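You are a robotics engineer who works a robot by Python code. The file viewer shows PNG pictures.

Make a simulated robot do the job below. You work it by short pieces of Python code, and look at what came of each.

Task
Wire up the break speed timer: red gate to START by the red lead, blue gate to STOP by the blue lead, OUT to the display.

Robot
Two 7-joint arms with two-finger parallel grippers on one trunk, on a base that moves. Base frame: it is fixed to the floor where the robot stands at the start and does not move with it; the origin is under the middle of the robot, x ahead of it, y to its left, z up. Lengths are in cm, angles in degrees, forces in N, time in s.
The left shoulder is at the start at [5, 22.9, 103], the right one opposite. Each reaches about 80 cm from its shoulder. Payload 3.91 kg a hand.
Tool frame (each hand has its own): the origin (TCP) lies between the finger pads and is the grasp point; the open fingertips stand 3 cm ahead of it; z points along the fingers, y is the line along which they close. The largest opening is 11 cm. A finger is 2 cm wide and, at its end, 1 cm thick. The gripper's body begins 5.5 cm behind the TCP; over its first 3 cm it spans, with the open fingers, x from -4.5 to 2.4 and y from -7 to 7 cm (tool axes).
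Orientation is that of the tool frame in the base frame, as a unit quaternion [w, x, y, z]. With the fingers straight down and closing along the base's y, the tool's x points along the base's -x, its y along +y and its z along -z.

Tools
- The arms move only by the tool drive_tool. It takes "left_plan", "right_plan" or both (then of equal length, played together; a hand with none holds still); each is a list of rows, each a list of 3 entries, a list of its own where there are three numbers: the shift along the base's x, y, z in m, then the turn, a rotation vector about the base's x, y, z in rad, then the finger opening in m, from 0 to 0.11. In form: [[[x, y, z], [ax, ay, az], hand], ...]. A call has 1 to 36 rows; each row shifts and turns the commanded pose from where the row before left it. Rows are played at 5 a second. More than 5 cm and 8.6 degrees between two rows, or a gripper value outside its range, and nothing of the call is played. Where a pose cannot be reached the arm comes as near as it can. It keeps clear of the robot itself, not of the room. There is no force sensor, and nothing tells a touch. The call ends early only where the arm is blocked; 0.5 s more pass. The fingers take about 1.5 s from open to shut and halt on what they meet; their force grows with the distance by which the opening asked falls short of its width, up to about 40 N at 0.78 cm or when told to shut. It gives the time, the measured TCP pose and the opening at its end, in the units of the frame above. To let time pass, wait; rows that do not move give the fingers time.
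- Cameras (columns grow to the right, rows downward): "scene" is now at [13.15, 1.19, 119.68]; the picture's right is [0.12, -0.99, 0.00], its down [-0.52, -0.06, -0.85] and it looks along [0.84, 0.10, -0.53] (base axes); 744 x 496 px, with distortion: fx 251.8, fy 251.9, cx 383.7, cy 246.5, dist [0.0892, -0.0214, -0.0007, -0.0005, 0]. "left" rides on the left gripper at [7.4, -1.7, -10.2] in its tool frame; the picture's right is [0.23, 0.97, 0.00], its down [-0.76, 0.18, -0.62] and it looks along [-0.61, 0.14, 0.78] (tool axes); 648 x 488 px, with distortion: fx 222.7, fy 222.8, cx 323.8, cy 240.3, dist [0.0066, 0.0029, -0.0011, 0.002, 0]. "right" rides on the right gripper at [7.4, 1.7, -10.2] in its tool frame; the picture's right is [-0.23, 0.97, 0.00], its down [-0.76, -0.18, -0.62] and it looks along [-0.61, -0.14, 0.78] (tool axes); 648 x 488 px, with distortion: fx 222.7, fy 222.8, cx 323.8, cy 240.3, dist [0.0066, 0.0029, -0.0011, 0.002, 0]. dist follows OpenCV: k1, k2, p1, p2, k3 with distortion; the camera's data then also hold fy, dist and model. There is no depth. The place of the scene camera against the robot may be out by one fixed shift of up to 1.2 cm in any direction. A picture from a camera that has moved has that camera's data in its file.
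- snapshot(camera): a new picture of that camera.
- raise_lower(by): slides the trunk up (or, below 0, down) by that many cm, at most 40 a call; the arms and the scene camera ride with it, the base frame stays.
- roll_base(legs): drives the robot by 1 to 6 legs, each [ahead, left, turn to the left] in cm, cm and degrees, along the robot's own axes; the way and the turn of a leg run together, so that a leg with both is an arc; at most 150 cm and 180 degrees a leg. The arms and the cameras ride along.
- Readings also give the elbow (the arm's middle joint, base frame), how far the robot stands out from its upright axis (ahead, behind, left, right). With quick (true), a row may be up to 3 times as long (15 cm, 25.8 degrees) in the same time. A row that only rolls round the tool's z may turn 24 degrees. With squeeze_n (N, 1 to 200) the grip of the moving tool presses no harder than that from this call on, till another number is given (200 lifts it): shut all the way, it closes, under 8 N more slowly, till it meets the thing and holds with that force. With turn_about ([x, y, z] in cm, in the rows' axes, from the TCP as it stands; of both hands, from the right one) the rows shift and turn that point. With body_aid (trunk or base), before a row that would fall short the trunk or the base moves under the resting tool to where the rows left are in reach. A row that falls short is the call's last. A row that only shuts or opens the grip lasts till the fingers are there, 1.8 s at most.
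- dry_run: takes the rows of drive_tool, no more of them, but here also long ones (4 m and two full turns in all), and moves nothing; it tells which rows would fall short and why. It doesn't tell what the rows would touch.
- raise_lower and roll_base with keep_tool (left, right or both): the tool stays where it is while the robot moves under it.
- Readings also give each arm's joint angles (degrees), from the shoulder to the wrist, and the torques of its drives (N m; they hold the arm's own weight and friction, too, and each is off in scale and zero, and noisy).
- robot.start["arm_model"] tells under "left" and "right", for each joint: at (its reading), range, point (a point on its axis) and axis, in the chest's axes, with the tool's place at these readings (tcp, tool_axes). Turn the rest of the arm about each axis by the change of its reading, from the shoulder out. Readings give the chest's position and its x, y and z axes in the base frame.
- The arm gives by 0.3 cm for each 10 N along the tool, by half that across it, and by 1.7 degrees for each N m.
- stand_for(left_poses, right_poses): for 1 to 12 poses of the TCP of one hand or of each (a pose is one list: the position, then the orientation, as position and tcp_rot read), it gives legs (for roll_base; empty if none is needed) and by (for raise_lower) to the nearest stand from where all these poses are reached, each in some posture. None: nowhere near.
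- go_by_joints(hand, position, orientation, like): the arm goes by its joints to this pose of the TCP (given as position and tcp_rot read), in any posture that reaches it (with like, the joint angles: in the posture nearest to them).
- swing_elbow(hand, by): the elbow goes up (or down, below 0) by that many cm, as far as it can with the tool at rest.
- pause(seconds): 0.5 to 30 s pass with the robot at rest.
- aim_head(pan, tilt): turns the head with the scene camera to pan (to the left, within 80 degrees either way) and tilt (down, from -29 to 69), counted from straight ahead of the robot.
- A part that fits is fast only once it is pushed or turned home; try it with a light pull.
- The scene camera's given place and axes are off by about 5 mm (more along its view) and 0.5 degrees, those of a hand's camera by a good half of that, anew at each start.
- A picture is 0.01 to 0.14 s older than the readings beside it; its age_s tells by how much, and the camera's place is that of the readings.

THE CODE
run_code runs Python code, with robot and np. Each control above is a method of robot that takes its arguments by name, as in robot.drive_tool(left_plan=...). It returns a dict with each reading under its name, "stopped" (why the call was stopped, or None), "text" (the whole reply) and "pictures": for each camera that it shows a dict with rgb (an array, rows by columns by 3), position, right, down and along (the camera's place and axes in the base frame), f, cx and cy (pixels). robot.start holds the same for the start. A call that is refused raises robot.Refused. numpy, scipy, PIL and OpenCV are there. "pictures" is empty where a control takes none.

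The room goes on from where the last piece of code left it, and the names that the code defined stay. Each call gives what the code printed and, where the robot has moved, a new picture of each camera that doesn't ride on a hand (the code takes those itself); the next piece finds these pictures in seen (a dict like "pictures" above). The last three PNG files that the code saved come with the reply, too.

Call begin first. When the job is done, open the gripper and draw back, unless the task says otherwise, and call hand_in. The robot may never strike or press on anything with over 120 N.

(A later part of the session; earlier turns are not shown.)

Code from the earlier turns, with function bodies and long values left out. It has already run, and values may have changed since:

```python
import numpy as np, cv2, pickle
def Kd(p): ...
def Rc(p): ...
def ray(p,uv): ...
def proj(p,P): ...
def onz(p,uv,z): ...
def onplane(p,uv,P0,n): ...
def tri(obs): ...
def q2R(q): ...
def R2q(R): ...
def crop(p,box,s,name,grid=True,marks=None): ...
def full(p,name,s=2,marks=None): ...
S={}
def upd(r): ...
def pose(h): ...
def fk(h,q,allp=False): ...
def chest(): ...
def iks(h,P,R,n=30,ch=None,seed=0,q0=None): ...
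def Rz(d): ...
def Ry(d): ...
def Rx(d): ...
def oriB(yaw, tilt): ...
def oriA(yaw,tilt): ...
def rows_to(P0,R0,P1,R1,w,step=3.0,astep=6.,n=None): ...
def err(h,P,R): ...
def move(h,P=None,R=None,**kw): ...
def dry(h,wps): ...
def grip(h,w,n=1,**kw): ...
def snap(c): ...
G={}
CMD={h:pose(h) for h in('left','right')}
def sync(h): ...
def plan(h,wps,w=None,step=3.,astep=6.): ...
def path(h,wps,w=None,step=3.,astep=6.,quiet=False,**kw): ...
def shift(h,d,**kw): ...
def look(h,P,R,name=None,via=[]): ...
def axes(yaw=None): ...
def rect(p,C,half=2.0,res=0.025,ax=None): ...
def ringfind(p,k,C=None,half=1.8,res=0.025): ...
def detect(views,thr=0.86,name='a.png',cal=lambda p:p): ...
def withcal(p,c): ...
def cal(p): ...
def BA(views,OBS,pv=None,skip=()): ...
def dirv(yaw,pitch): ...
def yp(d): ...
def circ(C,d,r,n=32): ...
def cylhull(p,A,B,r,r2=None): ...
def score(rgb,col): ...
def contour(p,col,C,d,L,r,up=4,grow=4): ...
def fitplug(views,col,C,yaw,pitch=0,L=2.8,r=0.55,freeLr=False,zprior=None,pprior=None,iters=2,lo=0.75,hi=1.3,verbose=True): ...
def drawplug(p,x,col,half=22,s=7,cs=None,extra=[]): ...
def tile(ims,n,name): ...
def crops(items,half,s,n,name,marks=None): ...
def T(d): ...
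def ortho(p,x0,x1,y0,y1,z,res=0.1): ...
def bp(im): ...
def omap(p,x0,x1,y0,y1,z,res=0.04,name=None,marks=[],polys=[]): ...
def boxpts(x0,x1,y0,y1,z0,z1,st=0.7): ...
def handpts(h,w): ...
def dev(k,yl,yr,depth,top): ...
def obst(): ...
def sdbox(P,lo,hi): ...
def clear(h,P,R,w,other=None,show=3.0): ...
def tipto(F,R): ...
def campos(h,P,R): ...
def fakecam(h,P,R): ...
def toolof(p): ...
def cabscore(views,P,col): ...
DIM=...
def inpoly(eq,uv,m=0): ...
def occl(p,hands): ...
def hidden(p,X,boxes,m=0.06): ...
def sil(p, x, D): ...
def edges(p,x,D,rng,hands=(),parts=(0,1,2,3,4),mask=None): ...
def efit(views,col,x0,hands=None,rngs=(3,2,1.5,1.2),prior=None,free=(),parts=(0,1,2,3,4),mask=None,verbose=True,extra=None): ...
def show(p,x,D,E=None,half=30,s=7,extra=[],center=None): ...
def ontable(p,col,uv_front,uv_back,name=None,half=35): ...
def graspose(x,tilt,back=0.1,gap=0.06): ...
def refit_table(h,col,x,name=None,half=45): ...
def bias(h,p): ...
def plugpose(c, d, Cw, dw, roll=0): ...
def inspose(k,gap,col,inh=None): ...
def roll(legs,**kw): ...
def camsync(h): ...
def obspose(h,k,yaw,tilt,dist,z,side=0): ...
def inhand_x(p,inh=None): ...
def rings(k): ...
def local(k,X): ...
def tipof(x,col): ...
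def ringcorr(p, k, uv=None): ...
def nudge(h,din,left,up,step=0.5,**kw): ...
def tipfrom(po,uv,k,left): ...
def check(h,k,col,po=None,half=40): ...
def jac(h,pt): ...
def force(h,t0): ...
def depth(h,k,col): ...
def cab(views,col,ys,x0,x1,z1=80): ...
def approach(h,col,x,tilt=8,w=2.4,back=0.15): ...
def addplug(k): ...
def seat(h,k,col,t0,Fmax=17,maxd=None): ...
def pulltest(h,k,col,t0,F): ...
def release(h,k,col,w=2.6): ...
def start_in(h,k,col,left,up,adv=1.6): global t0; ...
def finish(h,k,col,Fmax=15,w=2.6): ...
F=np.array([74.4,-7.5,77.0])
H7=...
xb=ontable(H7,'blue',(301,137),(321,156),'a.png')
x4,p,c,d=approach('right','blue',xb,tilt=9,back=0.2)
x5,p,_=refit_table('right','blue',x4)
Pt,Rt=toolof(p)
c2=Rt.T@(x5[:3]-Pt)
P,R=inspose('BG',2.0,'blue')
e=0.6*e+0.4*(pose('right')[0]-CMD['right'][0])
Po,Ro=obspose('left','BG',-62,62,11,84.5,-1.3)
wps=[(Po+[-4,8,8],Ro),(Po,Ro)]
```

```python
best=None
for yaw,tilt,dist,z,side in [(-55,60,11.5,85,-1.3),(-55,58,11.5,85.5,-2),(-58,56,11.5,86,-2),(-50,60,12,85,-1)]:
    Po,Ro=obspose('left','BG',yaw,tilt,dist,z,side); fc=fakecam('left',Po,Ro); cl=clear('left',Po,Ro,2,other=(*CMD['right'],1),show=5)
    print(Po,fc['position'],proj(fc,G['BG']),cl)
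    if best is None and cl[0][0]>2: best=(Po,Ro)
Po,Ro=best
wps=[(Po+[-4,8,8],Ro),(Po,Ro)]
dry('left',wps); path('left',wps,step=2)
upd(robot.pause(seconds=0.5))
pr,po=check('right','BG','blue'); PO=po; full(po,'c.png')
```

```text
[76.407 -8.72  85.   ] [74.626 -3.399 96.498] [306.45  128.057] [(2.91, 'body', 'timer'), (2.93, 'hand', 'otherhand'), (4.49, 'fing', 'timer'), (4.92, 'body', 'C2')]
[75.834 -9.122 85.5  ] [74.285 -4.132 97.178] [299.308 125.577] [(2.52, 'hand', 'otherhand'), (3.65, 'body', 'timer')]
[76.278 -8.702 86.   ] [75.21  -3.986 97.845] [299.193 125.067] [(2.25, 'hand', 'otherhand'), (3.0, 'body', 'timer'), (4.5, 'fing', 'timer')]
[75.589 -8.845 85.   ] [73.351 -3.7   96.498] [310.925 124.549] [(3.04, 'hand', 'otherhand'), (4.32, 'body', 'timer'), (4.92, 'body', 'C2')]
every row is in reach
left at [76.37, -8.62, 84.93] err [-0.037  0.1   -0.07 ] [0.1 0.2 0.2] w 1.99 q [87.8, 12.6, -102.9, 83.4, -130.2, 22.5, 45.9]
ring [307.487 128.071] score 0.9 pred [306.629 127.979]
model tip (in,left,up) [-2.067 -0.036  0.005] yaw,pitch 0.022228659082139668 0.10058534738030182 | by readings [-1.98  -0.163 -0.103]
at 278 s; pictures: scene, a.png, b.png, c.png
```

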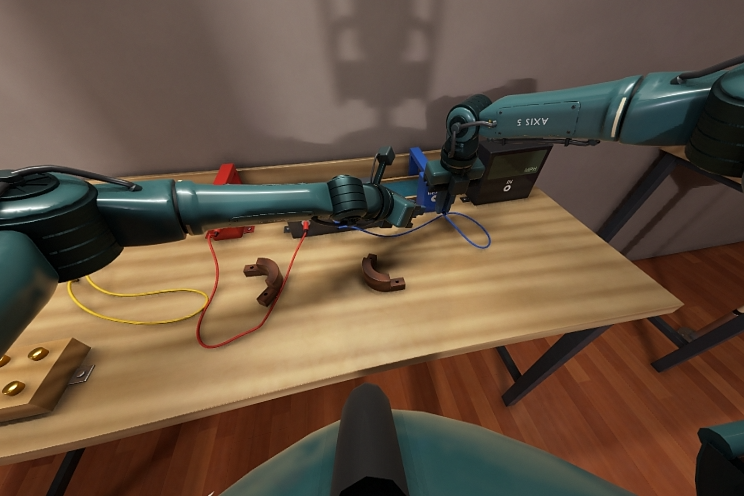

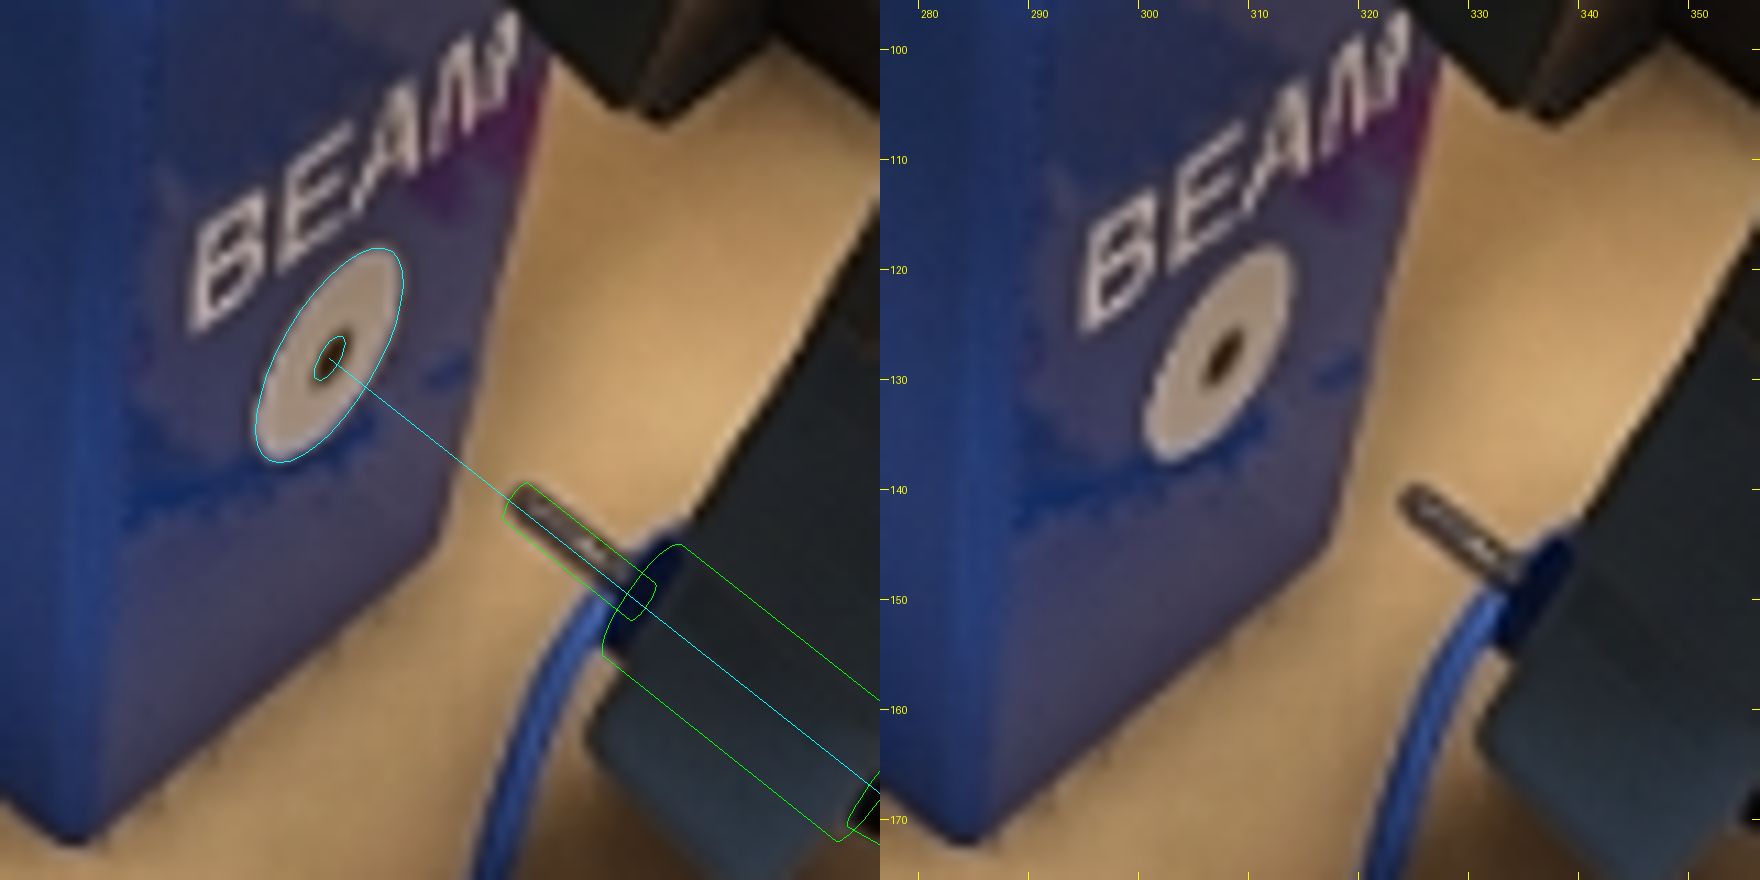

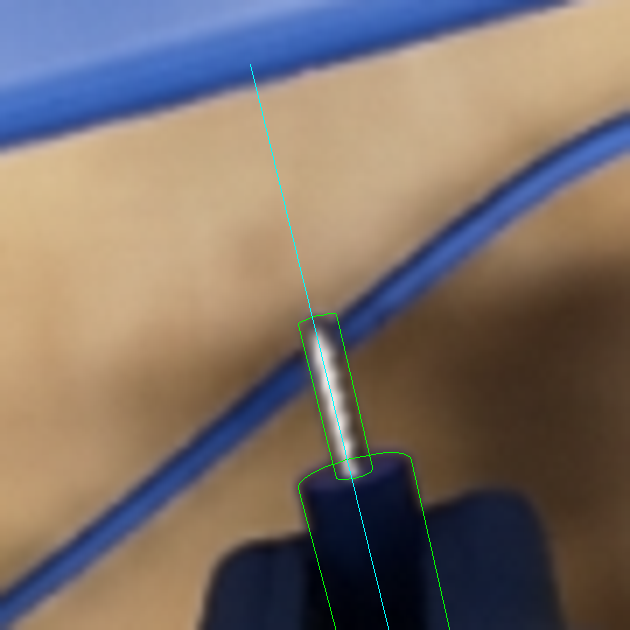

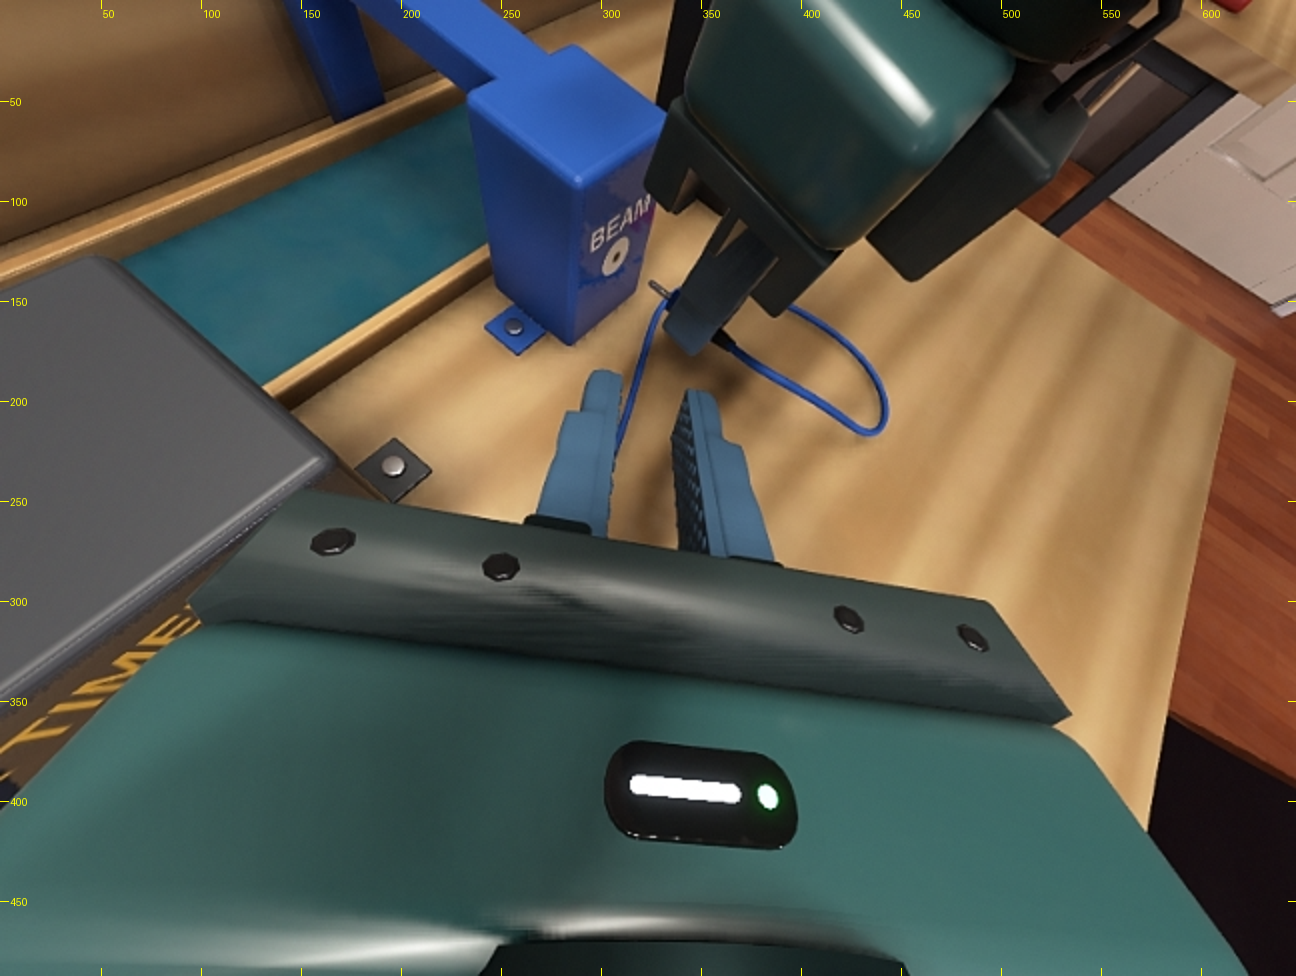

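```python
start_in('right','BG','blue',0.11,0.04,adv=1.65)
```

```text
right at [81.59, -17.39, 83.13] err [ 0.139 -0.023 -0.092] [-0.1 -0.  -0.1] w 0.95 q [102.1, 27.9, -115.9, 65.4, -76.2, 68.8, 30.6]
(array([-0.33,  0.17, -0.03]), array([-0.32,  0.18,  0.12]))
model tip (in,left,up) [-0.403  0.185 -0.062] yaw,pitch -0.025290450740209636 0.0005939008541538757 | by readings [-0.184  0.141  0.031]
(array([ 0.07,  0.07, -0.01]), array([0.13, 0.18, 0.12])) [ 0.2 -0.   0.1]
(array([0.44, 0.06, 0.03]), array([0.58, 0.18, 0.12])) [3.3 1.1 2.2]
model tip (in,left,up) [ 0.44   0.074 -0.032] yaw,pitch 0.04418495942174294 -0.3341161350970407 | by readings [0.43  0.04  0.147]
at 281 s; pictures: scene, c.png, a.png, b.png
```

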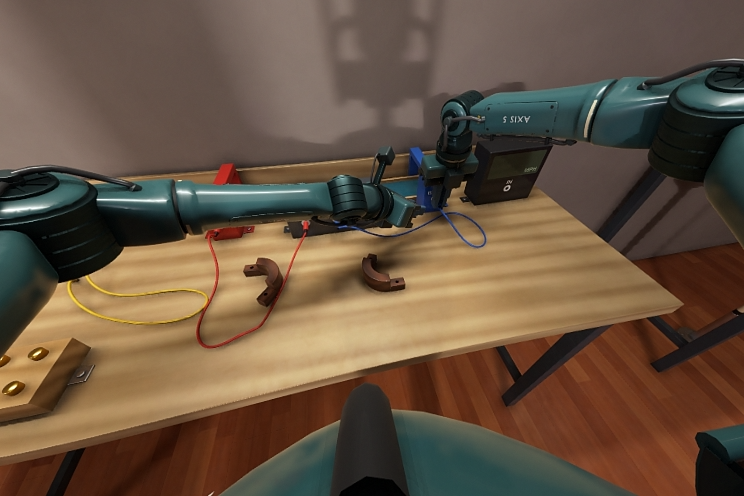

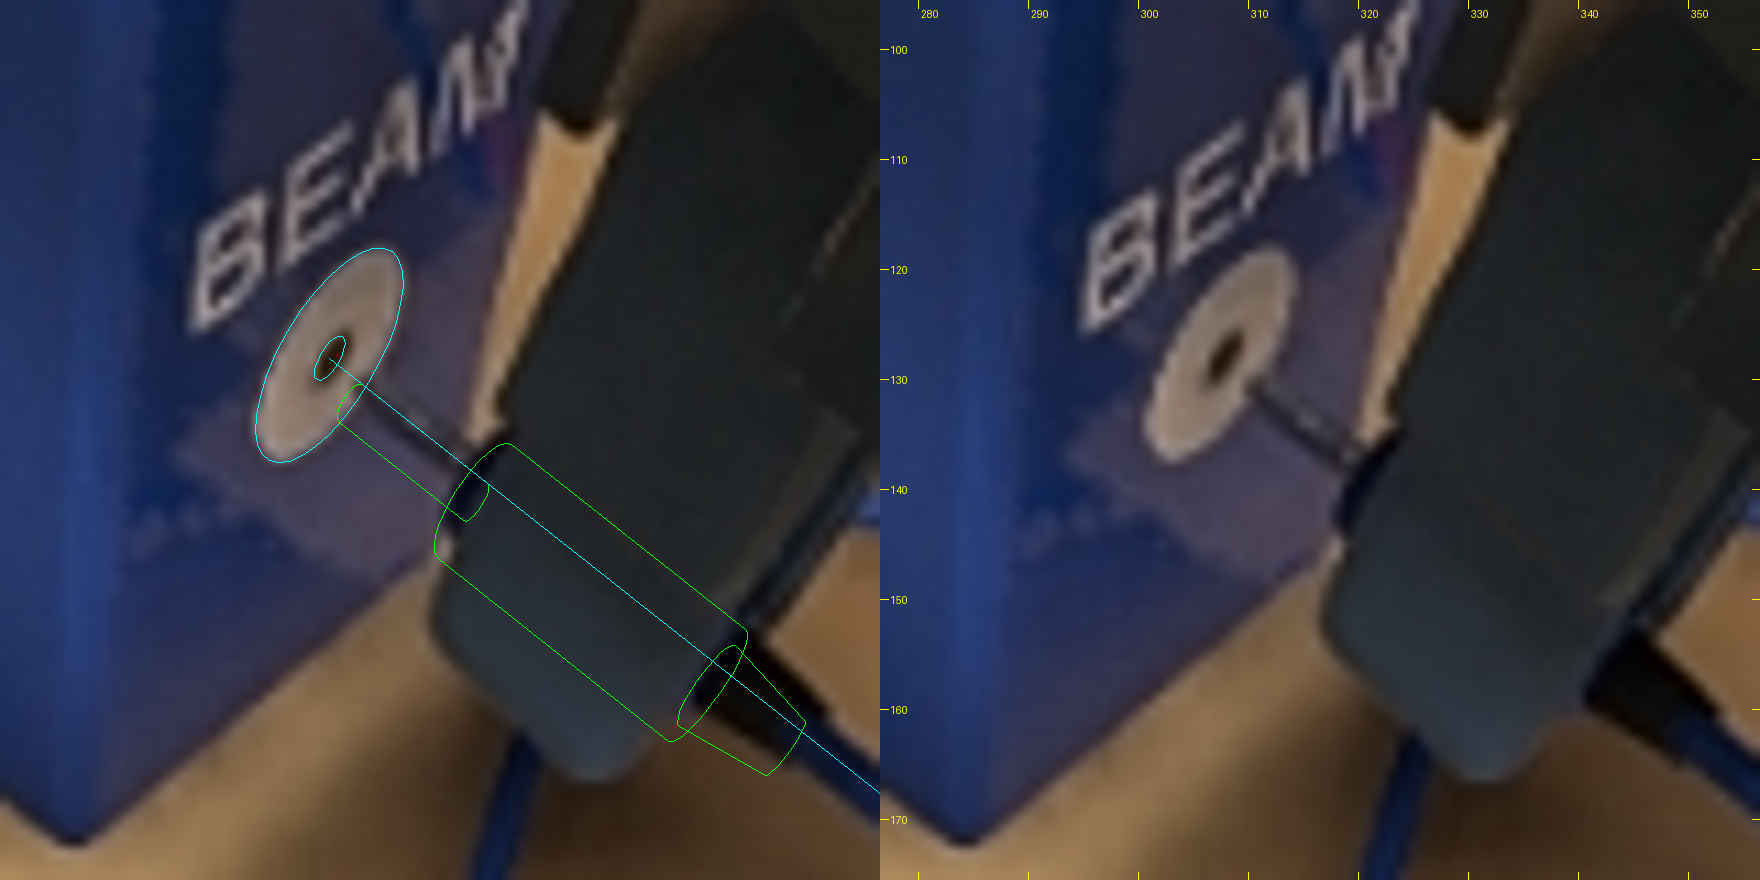

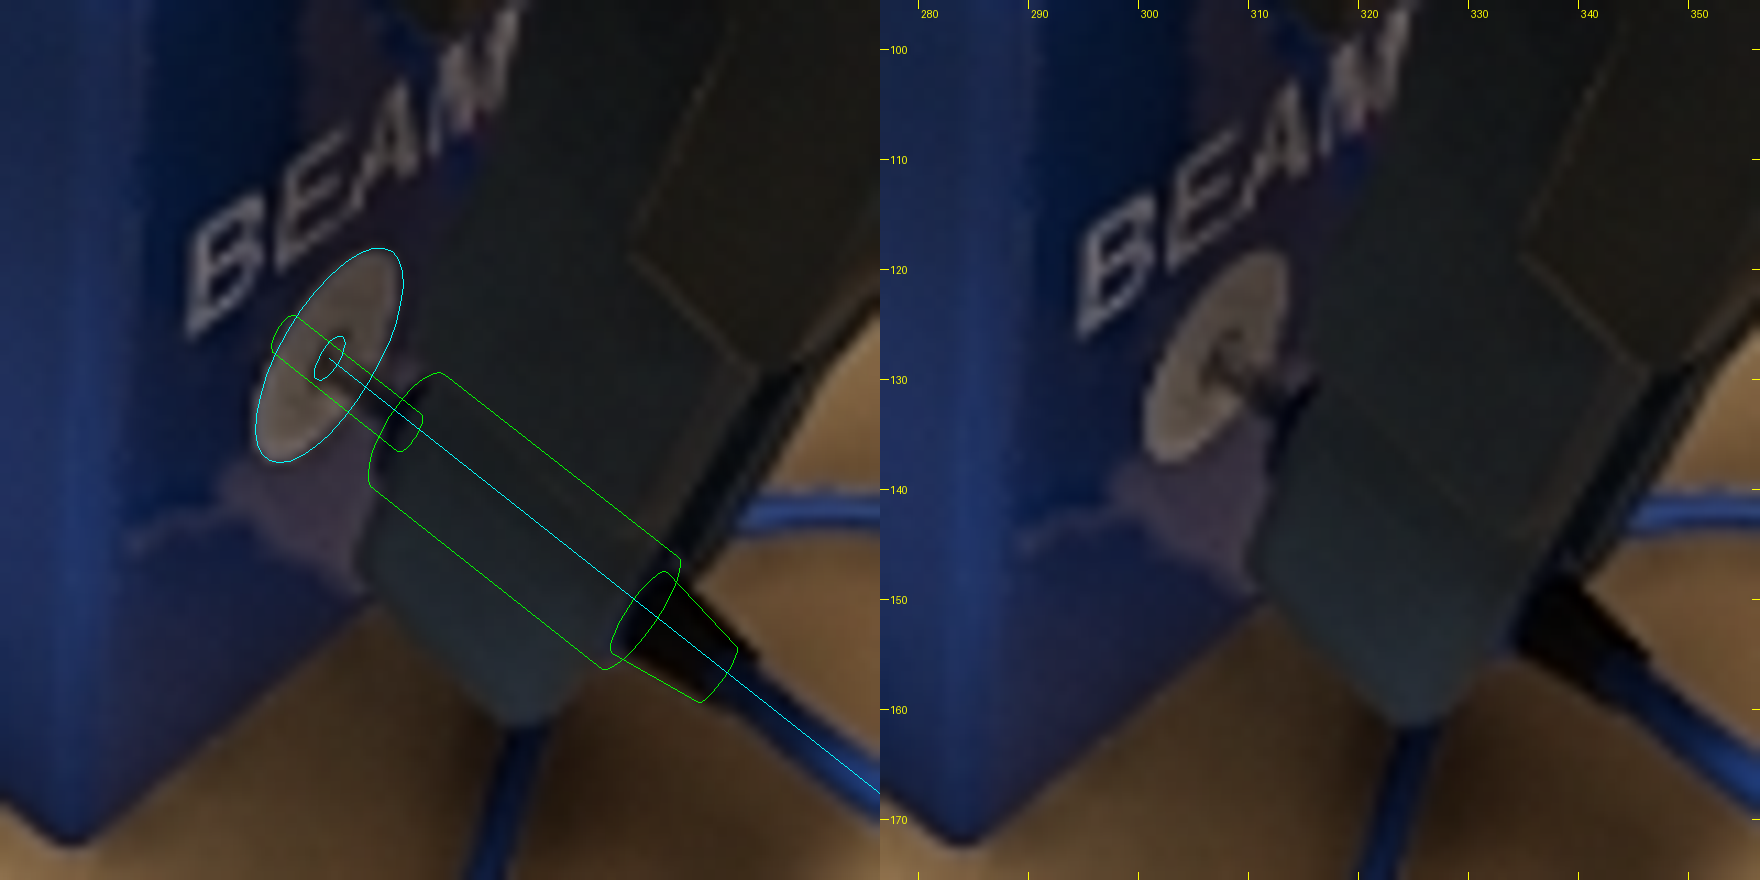

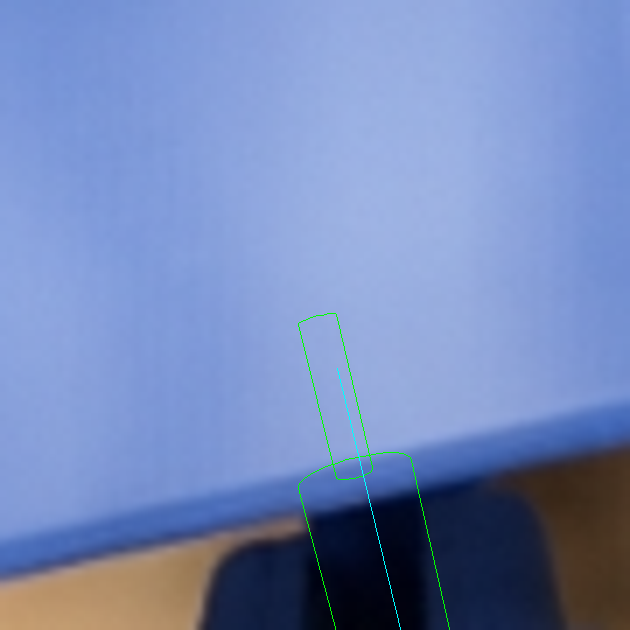

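```python
nudge('right',0,-0.04,-0.04,quiet=True); finish('right','BG','blue')
```

```text
push (array([ 0.65,  0.01, -0.12]), array([0.85, 0.14, 0.08])) [3.1 1.3 2.2]
push (array([ 0.79, -0.02, -0.15]), array([1.12, 0.14, 0.08])) [5.9 0.7 2.1]
push (array([ 0.83, -0.  , -0.16]), array([1.39, 0.14, 0.08])) [8.9 0.5 0.7]
push (array([ 1.28,  0.04, -0.1 ]), array([1.66, 0.14, 0.08])) [9.  0.8 0.5]
push (array([ 1.38,  0.01, -0.04]), array([1.93, 0.14, 0.08])) [11.5  0.4  1.3]
push (array([ 1.38,  0.01, -0.02]), array([2.2 , 0.14, 0.08])) [17.2  1.   1.3]
model tip (in,left,up) [ 1.411  0.076 -0.016] yaw,pitch 0.01817348216367698 -1.1685924138393617 | by readings [ 1.323 -0.1   -0.035]
pull (array([ 1.4 , -0.08, -0.1 ]), array([1.9 , 0.14, 0.08])) [13.5  0.8 -0.5]
pull (array([ 1.34, -0.02, -0.14]), array([1.6 , 0.14, 0.08])) [ 6.2  1.6 -0.5]
pull (array([ 1.34, -0.04, -0.03]), array([1.47, 0.14, 0.08])) [0.9 0.2 2.3]
pull (array([ 1.32, -0.03, -0.1 ]), array([1.34, 0.14, 0.08])) [-2.2 -0.1  2.5]
re-press (array([ 1.41, -0.07, -0.09]), array([1.89, 0.14, 0.08])) [9.  0.8 2.5]
unload (array([ 1.33, -0.13, -0.11]), array([1.56, 0.14, 0.08])) [5.6 1.4 1.3]
right width 2.57
right at [79.9, -17.47, 92.67] err [-0.036  0.026 -0.012] [-0.3 -0.  -0.1] w 2.57 q [112.0, 29.9, -113.8, 68.8, -72.7, 78.2, 31.2]
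at 291 s; pictures: scene, c.png, a.png, b.png
```

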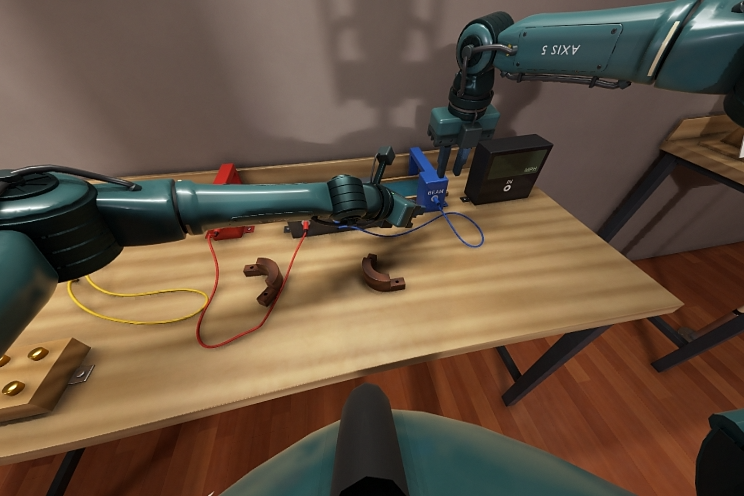

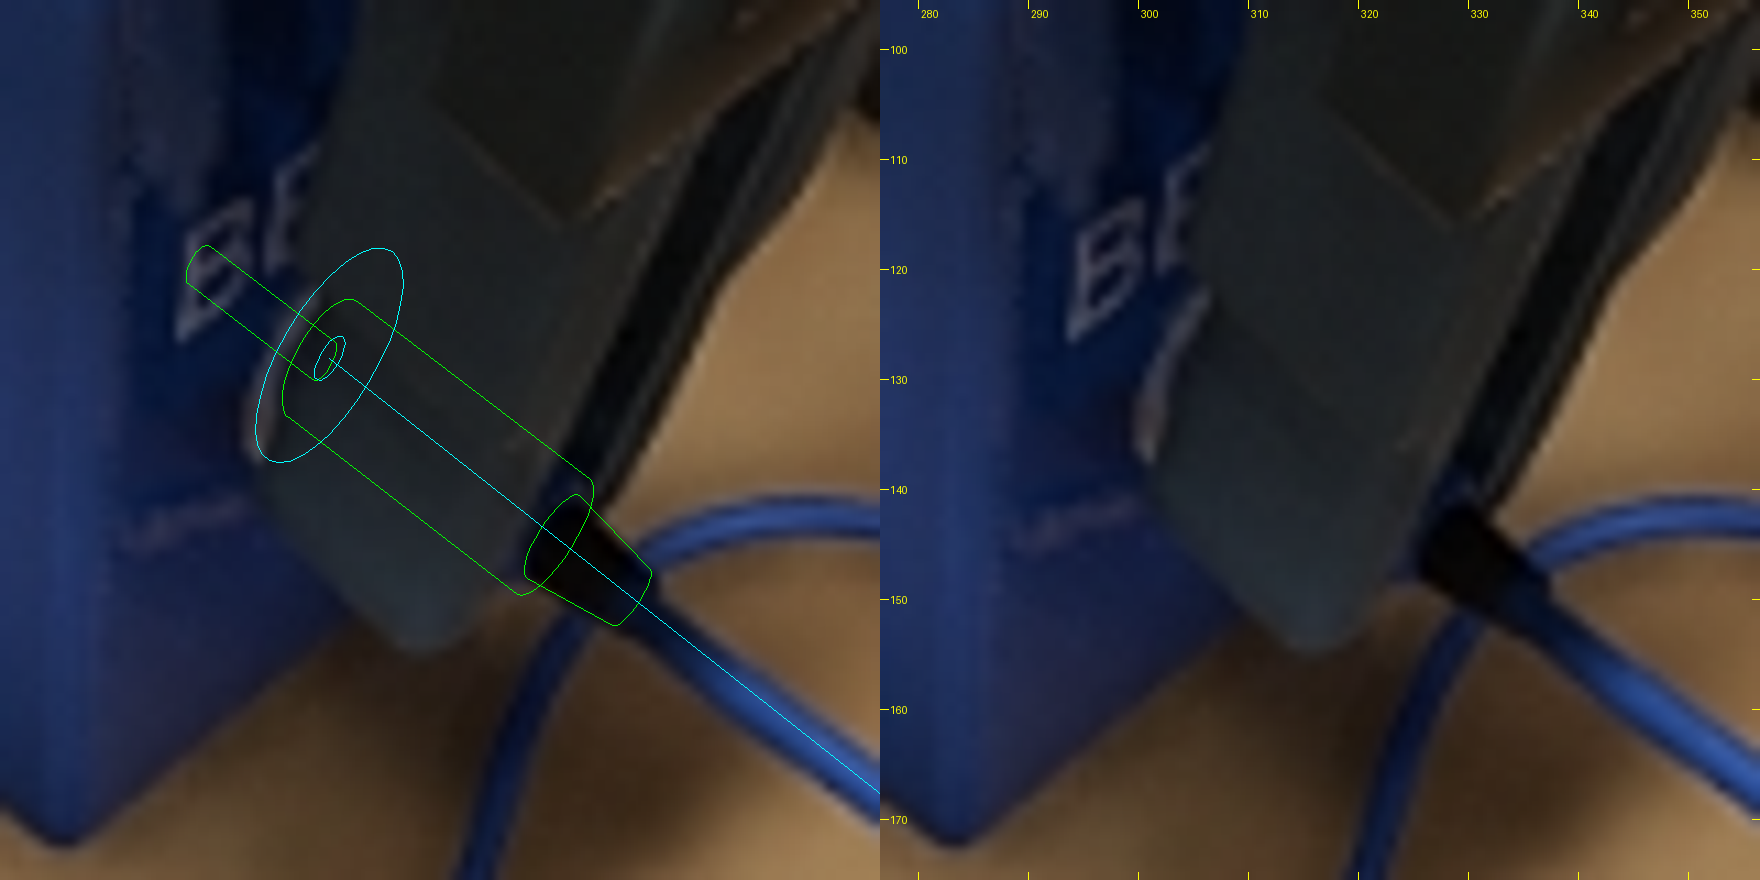

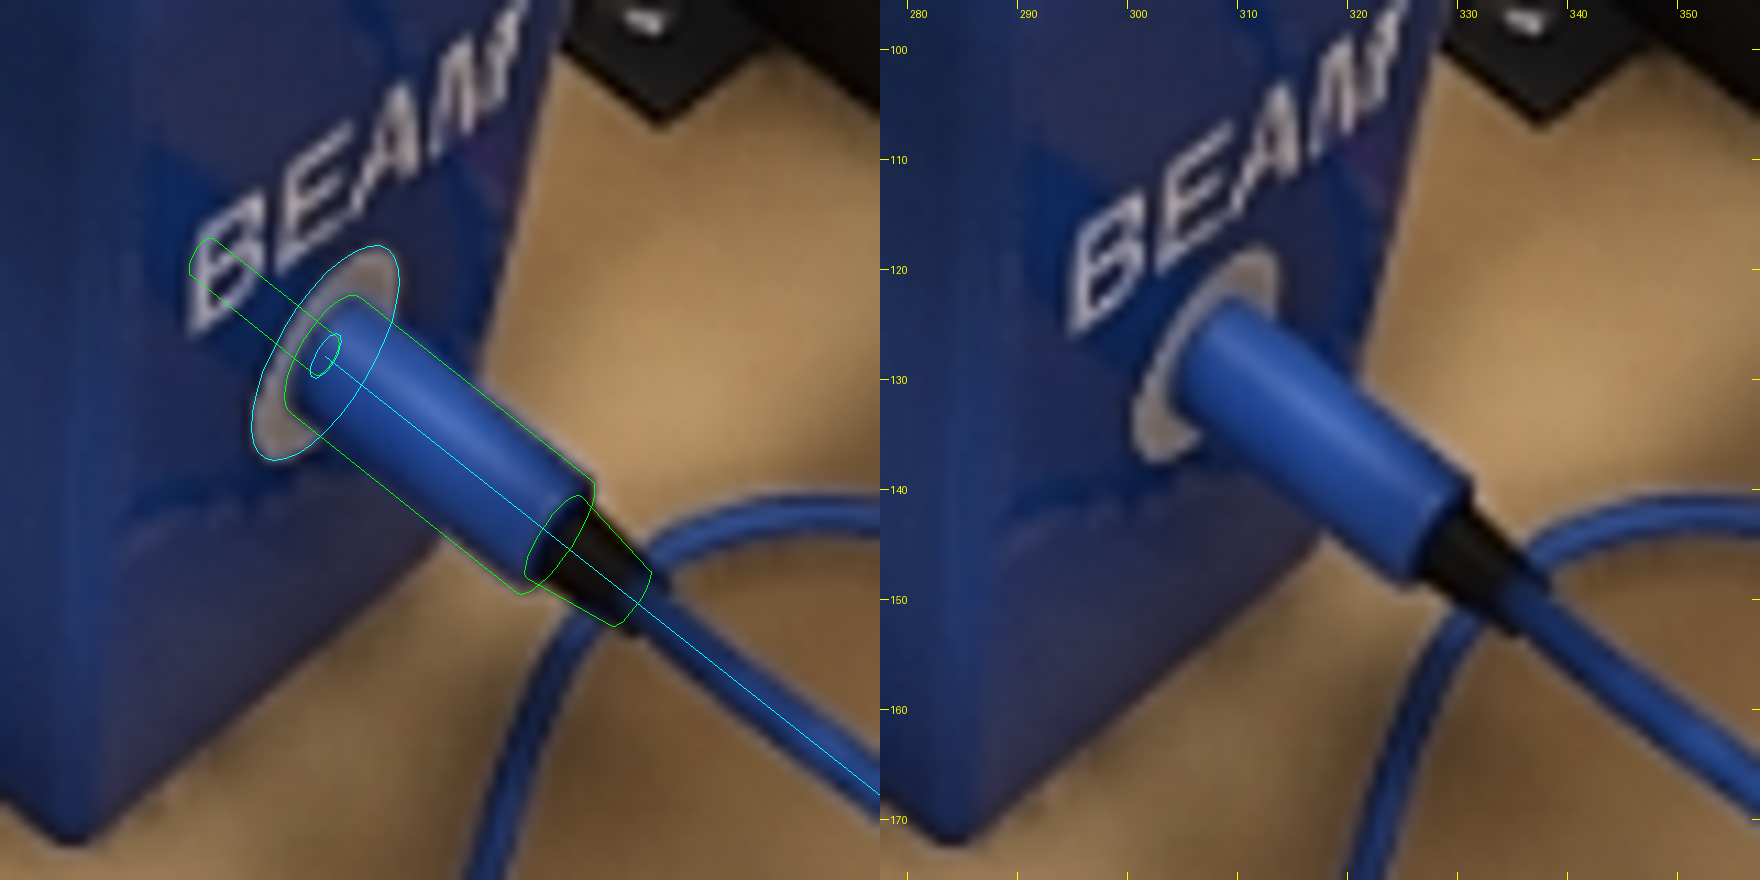

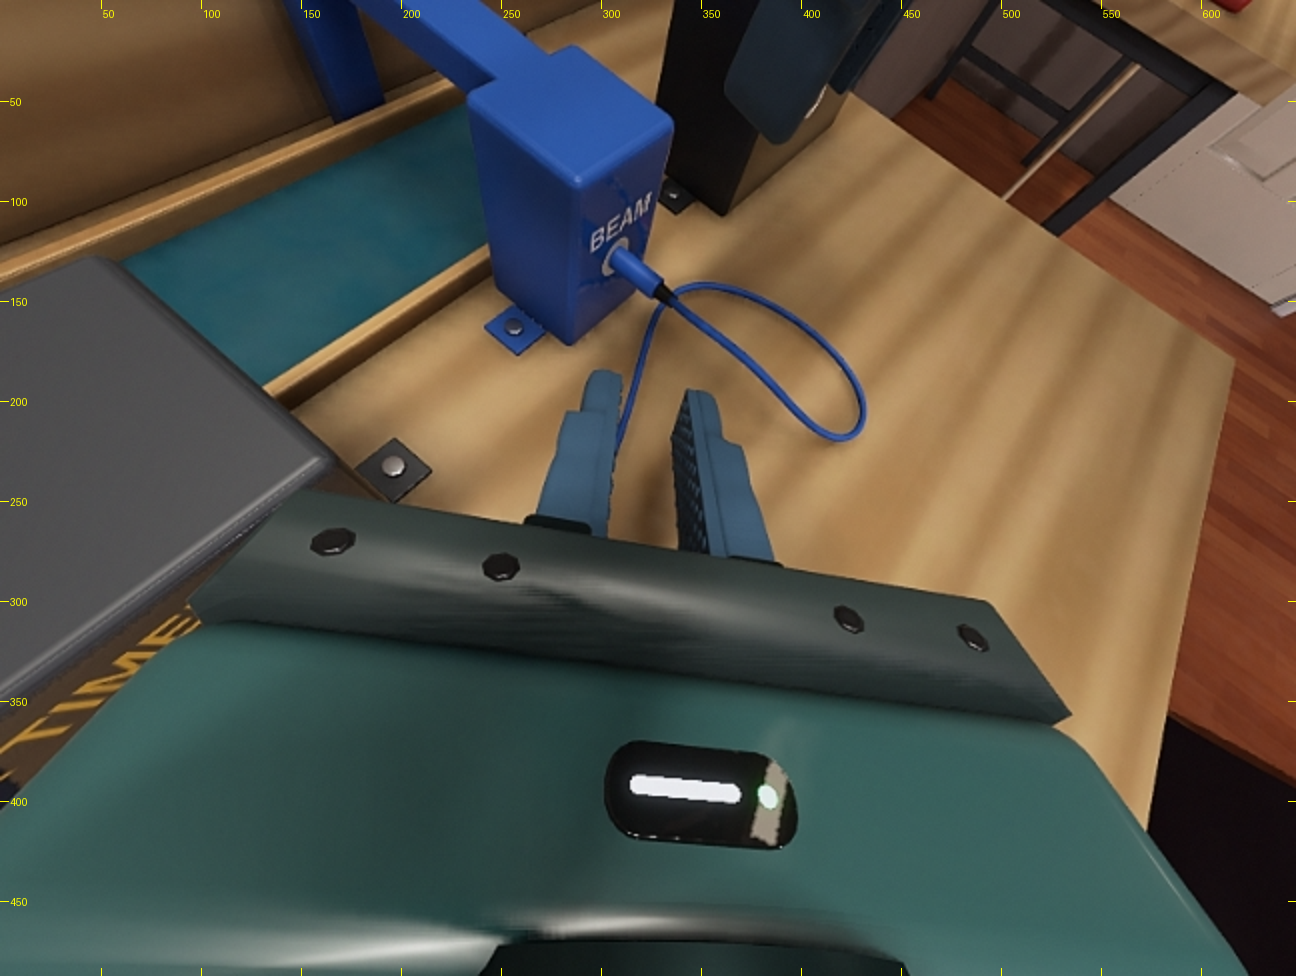

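```python
path('left',[((73,-3,93),None),((66,16,100),oriB(-35,45)),((64,28,102),oriB(0,35))])
path('right',[((74,-14,98),oriB(30,20)),((70,-6,99),oriB(50,30))])
for b in [(19,50),(19,53)]:
    ch=(np.array([*b,103.]),np.eye(3))
    for h,F in [('right',(78,57.5,76.4)),('left',(74.5,59.5,76.4))]:
        R=oriB(60,18); print(b,h,[(o[0].round(0),round(o[1]),o[2].round(0)) for o in iks(h,tipto(F,R),R,1,ch,q0=np.array(S[h+'_joint angles']))])
roll([[-1,48,0]])
upd(robot.aim_head(pan=0,tilt=45))
pa=cal(snap('right')); full(pa,'a.png')
```

```text
left at [63.95, 28.09, 102.19] err [-0.05  0.09  0.19] [-0.1 -0.2 -0.1] w 1.99 q [131.0, 62.6, -105.3, 125.5, -93.7, 80.2, 63.1]
right at [69.89, -6.2, 98.85] err [-0.11 -0.2  -0.15] [-0.   0.   0.4] w 2.57 q [116.6, 42.1, -101.8, 103.2, -74.7, 62.2, 10.2]
(19, 50) right [(array([ 84.,   0., -91.,  52., -91.,  68.,  -8.]), 23, array([ 55.,  29., 100.]))]
(19, 50) left [(array([  94.,   13., -107.,   74.,  -98.,   85.,  122.]), 30, array([ 55.,  78., 104.]))]
(19, 53) right [(array([ 84.,   6., -91.,  58., -92.,  68.,  -8.]), 29, array([ 55.,  29., 100.]))]
(19, 53) left [(array([  93.,    8., -106.,   69.,  -97.,   86.,  123.]), 29, array([ 55.,  78., 104.]))]
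base [19.63, 52.77, -0.4] chest [19.3, 52.31, 103.02]
at 304 s; pictures: scene, a.png
```

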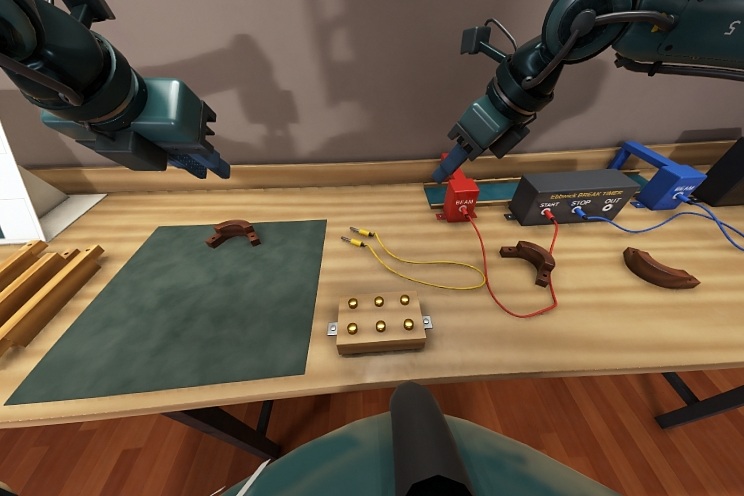

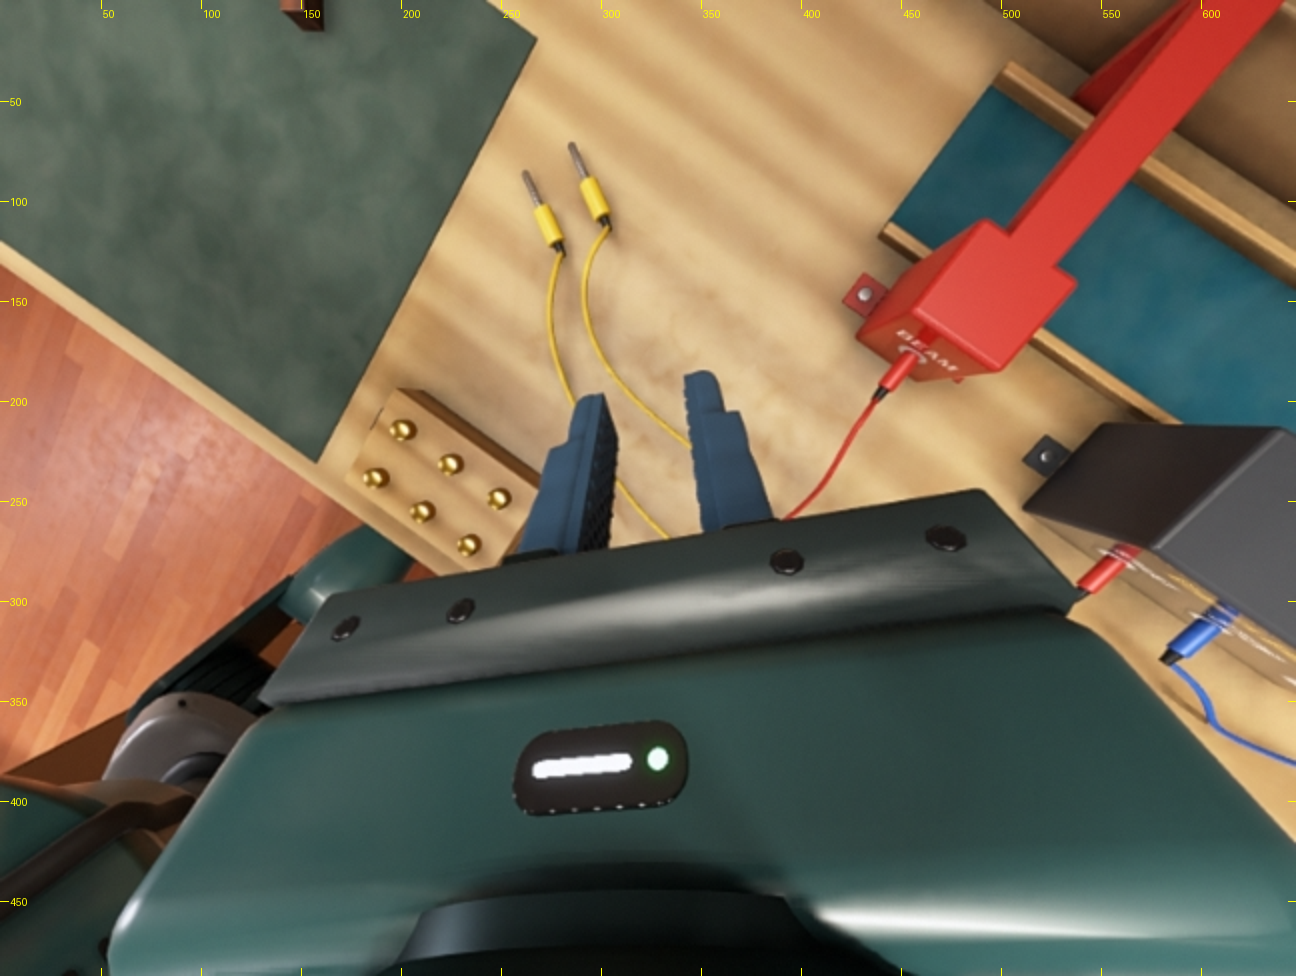

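```python
YV=[pa]
Po,Ro=np.array([67,67,85.]),oriB(-35,58); print(clear('left',Po,Ro,2,other=(*CMD['right'],2.6),show=6))
path('left',[((64,72,94),oriB(-25,50)),(Po,Ro)]); upd(robot.pause(seconds=0.5)); YV.append(cal(snap('left')))
path('left',[((64,76,96),oriB(-10,45)),((64,80,100),oriB(10,30))])
path('right',[((74,51,87),oriB(100,35))]); upd(robot.pause(seconds=0.5)); YV.append(cal(snap('right')))
path('right',[((75.5,54,86),oriB(60,18))]); upd(robot.pause(seconds=0.5)); YV.append(cal(snap('right')))
crops([(p,(77,59,76.8)) for p in YV],(60,55),7,2,'a.png')
```

```text
[(5.01, 'fing', 'block'), (5.51, 'body', 'block'), (5.63, 'tips', 'block')]
left at [66.71, 67.05, 85.08] err [-0.29  0.05  0.08] [ 0.   0.  -0.1] w 1.99 q [93.5, 62.8, -111.5, 128.1, -154.7, 33.4, 67.5]
left at [63.81, 79.99, 100.11] err [-0.19 -0.01  0.11] [-0.1  0.2  0.2] w 1.99 q [126.2, 64.3, -104.0, 121.9, -94.4, 86.0, 66.8]
right at [73.94, 50.99, 87.1] err [-0.06 -0.01  0.1 ] [0.1 0.1 0.2] w 2.57 q [90.1, 21.3, -91.1, 67.9, -59.7, 69.5, -59.6]
right at [75.43, 53.96, 86.06] err [-0.07 -0.04  0.06] [ 0.1  0.1 -0.1] w 2.57 q [101.0, 10.9, -106.8, 70.4, -73.3, 62.2, -4.1]
at 315 s; pictures: scene, a.png
```

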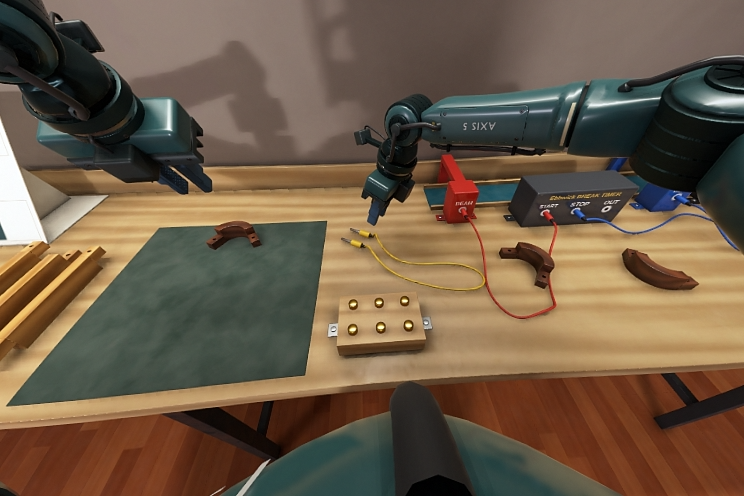

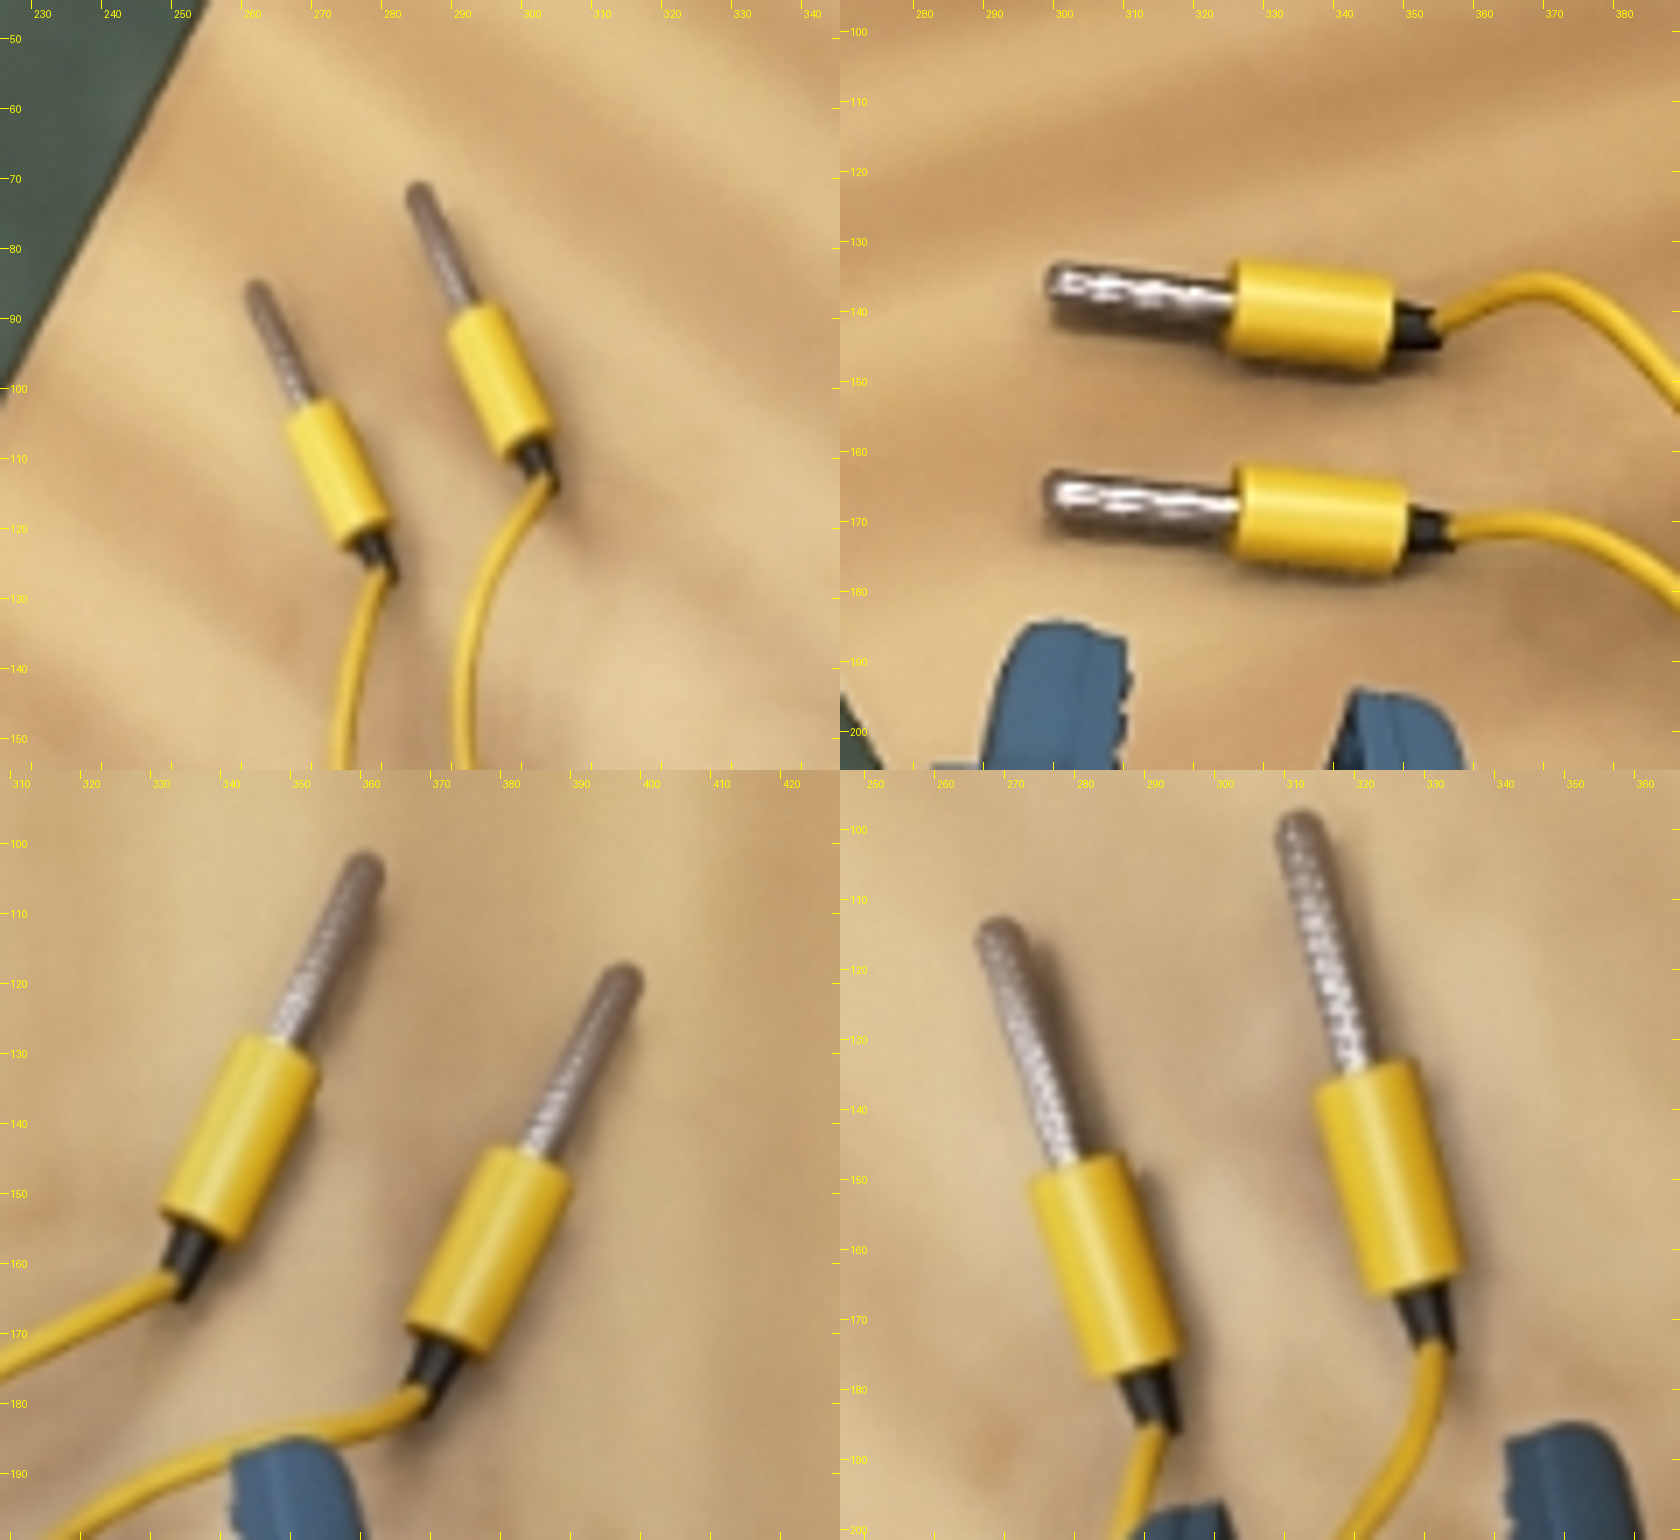

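```python
def TT(uvs):
    X,res=tri(list(zip(YV,uvs))); print(X,np.abs(res).max().round(2)); return X
# centre of the rounded tip, and boot end
a1=TT([(285.3,72.5),(302,136.3),(397.3,120),(312,100.7)]); b1=TT([(303.5,113.5),(355.5,142.8),(368.5,180),(331.5,173.5)])
a2=TT([(262.3,86.7),(301.5,166),(360.3,104.2),(269.3,115.7)]); b2=TT([(280.5,126.5),(357.3,171.3),(333.5,163.3),(292.3,185.3)])
print(yp(a1-b1),np.linalg.norm(a1-b1),yp(a2-b2),np.linalg.norm(a2-b2))
DIM['yellow'].update(L=2.65,r=0.68,pl=3.0,bl=0.95,br0=0.42,br1=0.28)
ims=[]; YX=[]
for a_,b_ in((a1,b1),(a2,b2)):
    d0=(a_-b_)/np.linalg.norm(a_-b_)
    xx,E,D=efit(YV,'yellow',np.array([*(b_+d0*2.3),*yp(d0)]),free=('L','r'),parts=(0,3)); YX.append(xx)
    print('tip centre from body centre',(a_-xx[:3])@d0,'boot',(b_-xx[:3])@d0)
    ims+=[show(p,xx,D,e,50,4) for p,e in zip(YV,E)]
tile(ims,4,'a.png')
```

```text
[79.779 61.227 76.868] 1.32
[77.036 55.688 76.884] 1.59
[76.268 62.996 76.887] 1.52
[73.53  57.47  76.926] 1.21
(np.float64(63.65259106157352), np.float64(-0.1509816352522021)) 6.181330676112204 (np.float64(63.644707888395864), np.float64(-0.36532211703480577)) 6.167326116866771
yellow n [35, 37, 35, 34] x [77.98  57.661 76.95  62.905 -2.313  2.492  0.674] sd [0.007 0.011 0.012 0.438 0.985 0.023 0.005] med 0.27
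tip centre from body centre 3.993845734534955 boot -2.1874849415772486
yellow n [35, 37, 35, 27] x [74.454 59.408 76.962 62.938 -0.605  2.429  0.665] sd [0.006 0.01  0.012 0.415 1.005 0.022 0.004] med 0.2
tip centre from body centre 4.02131009142658 boot -2.1460160254401908
at 315 s; pictures: a.png
```

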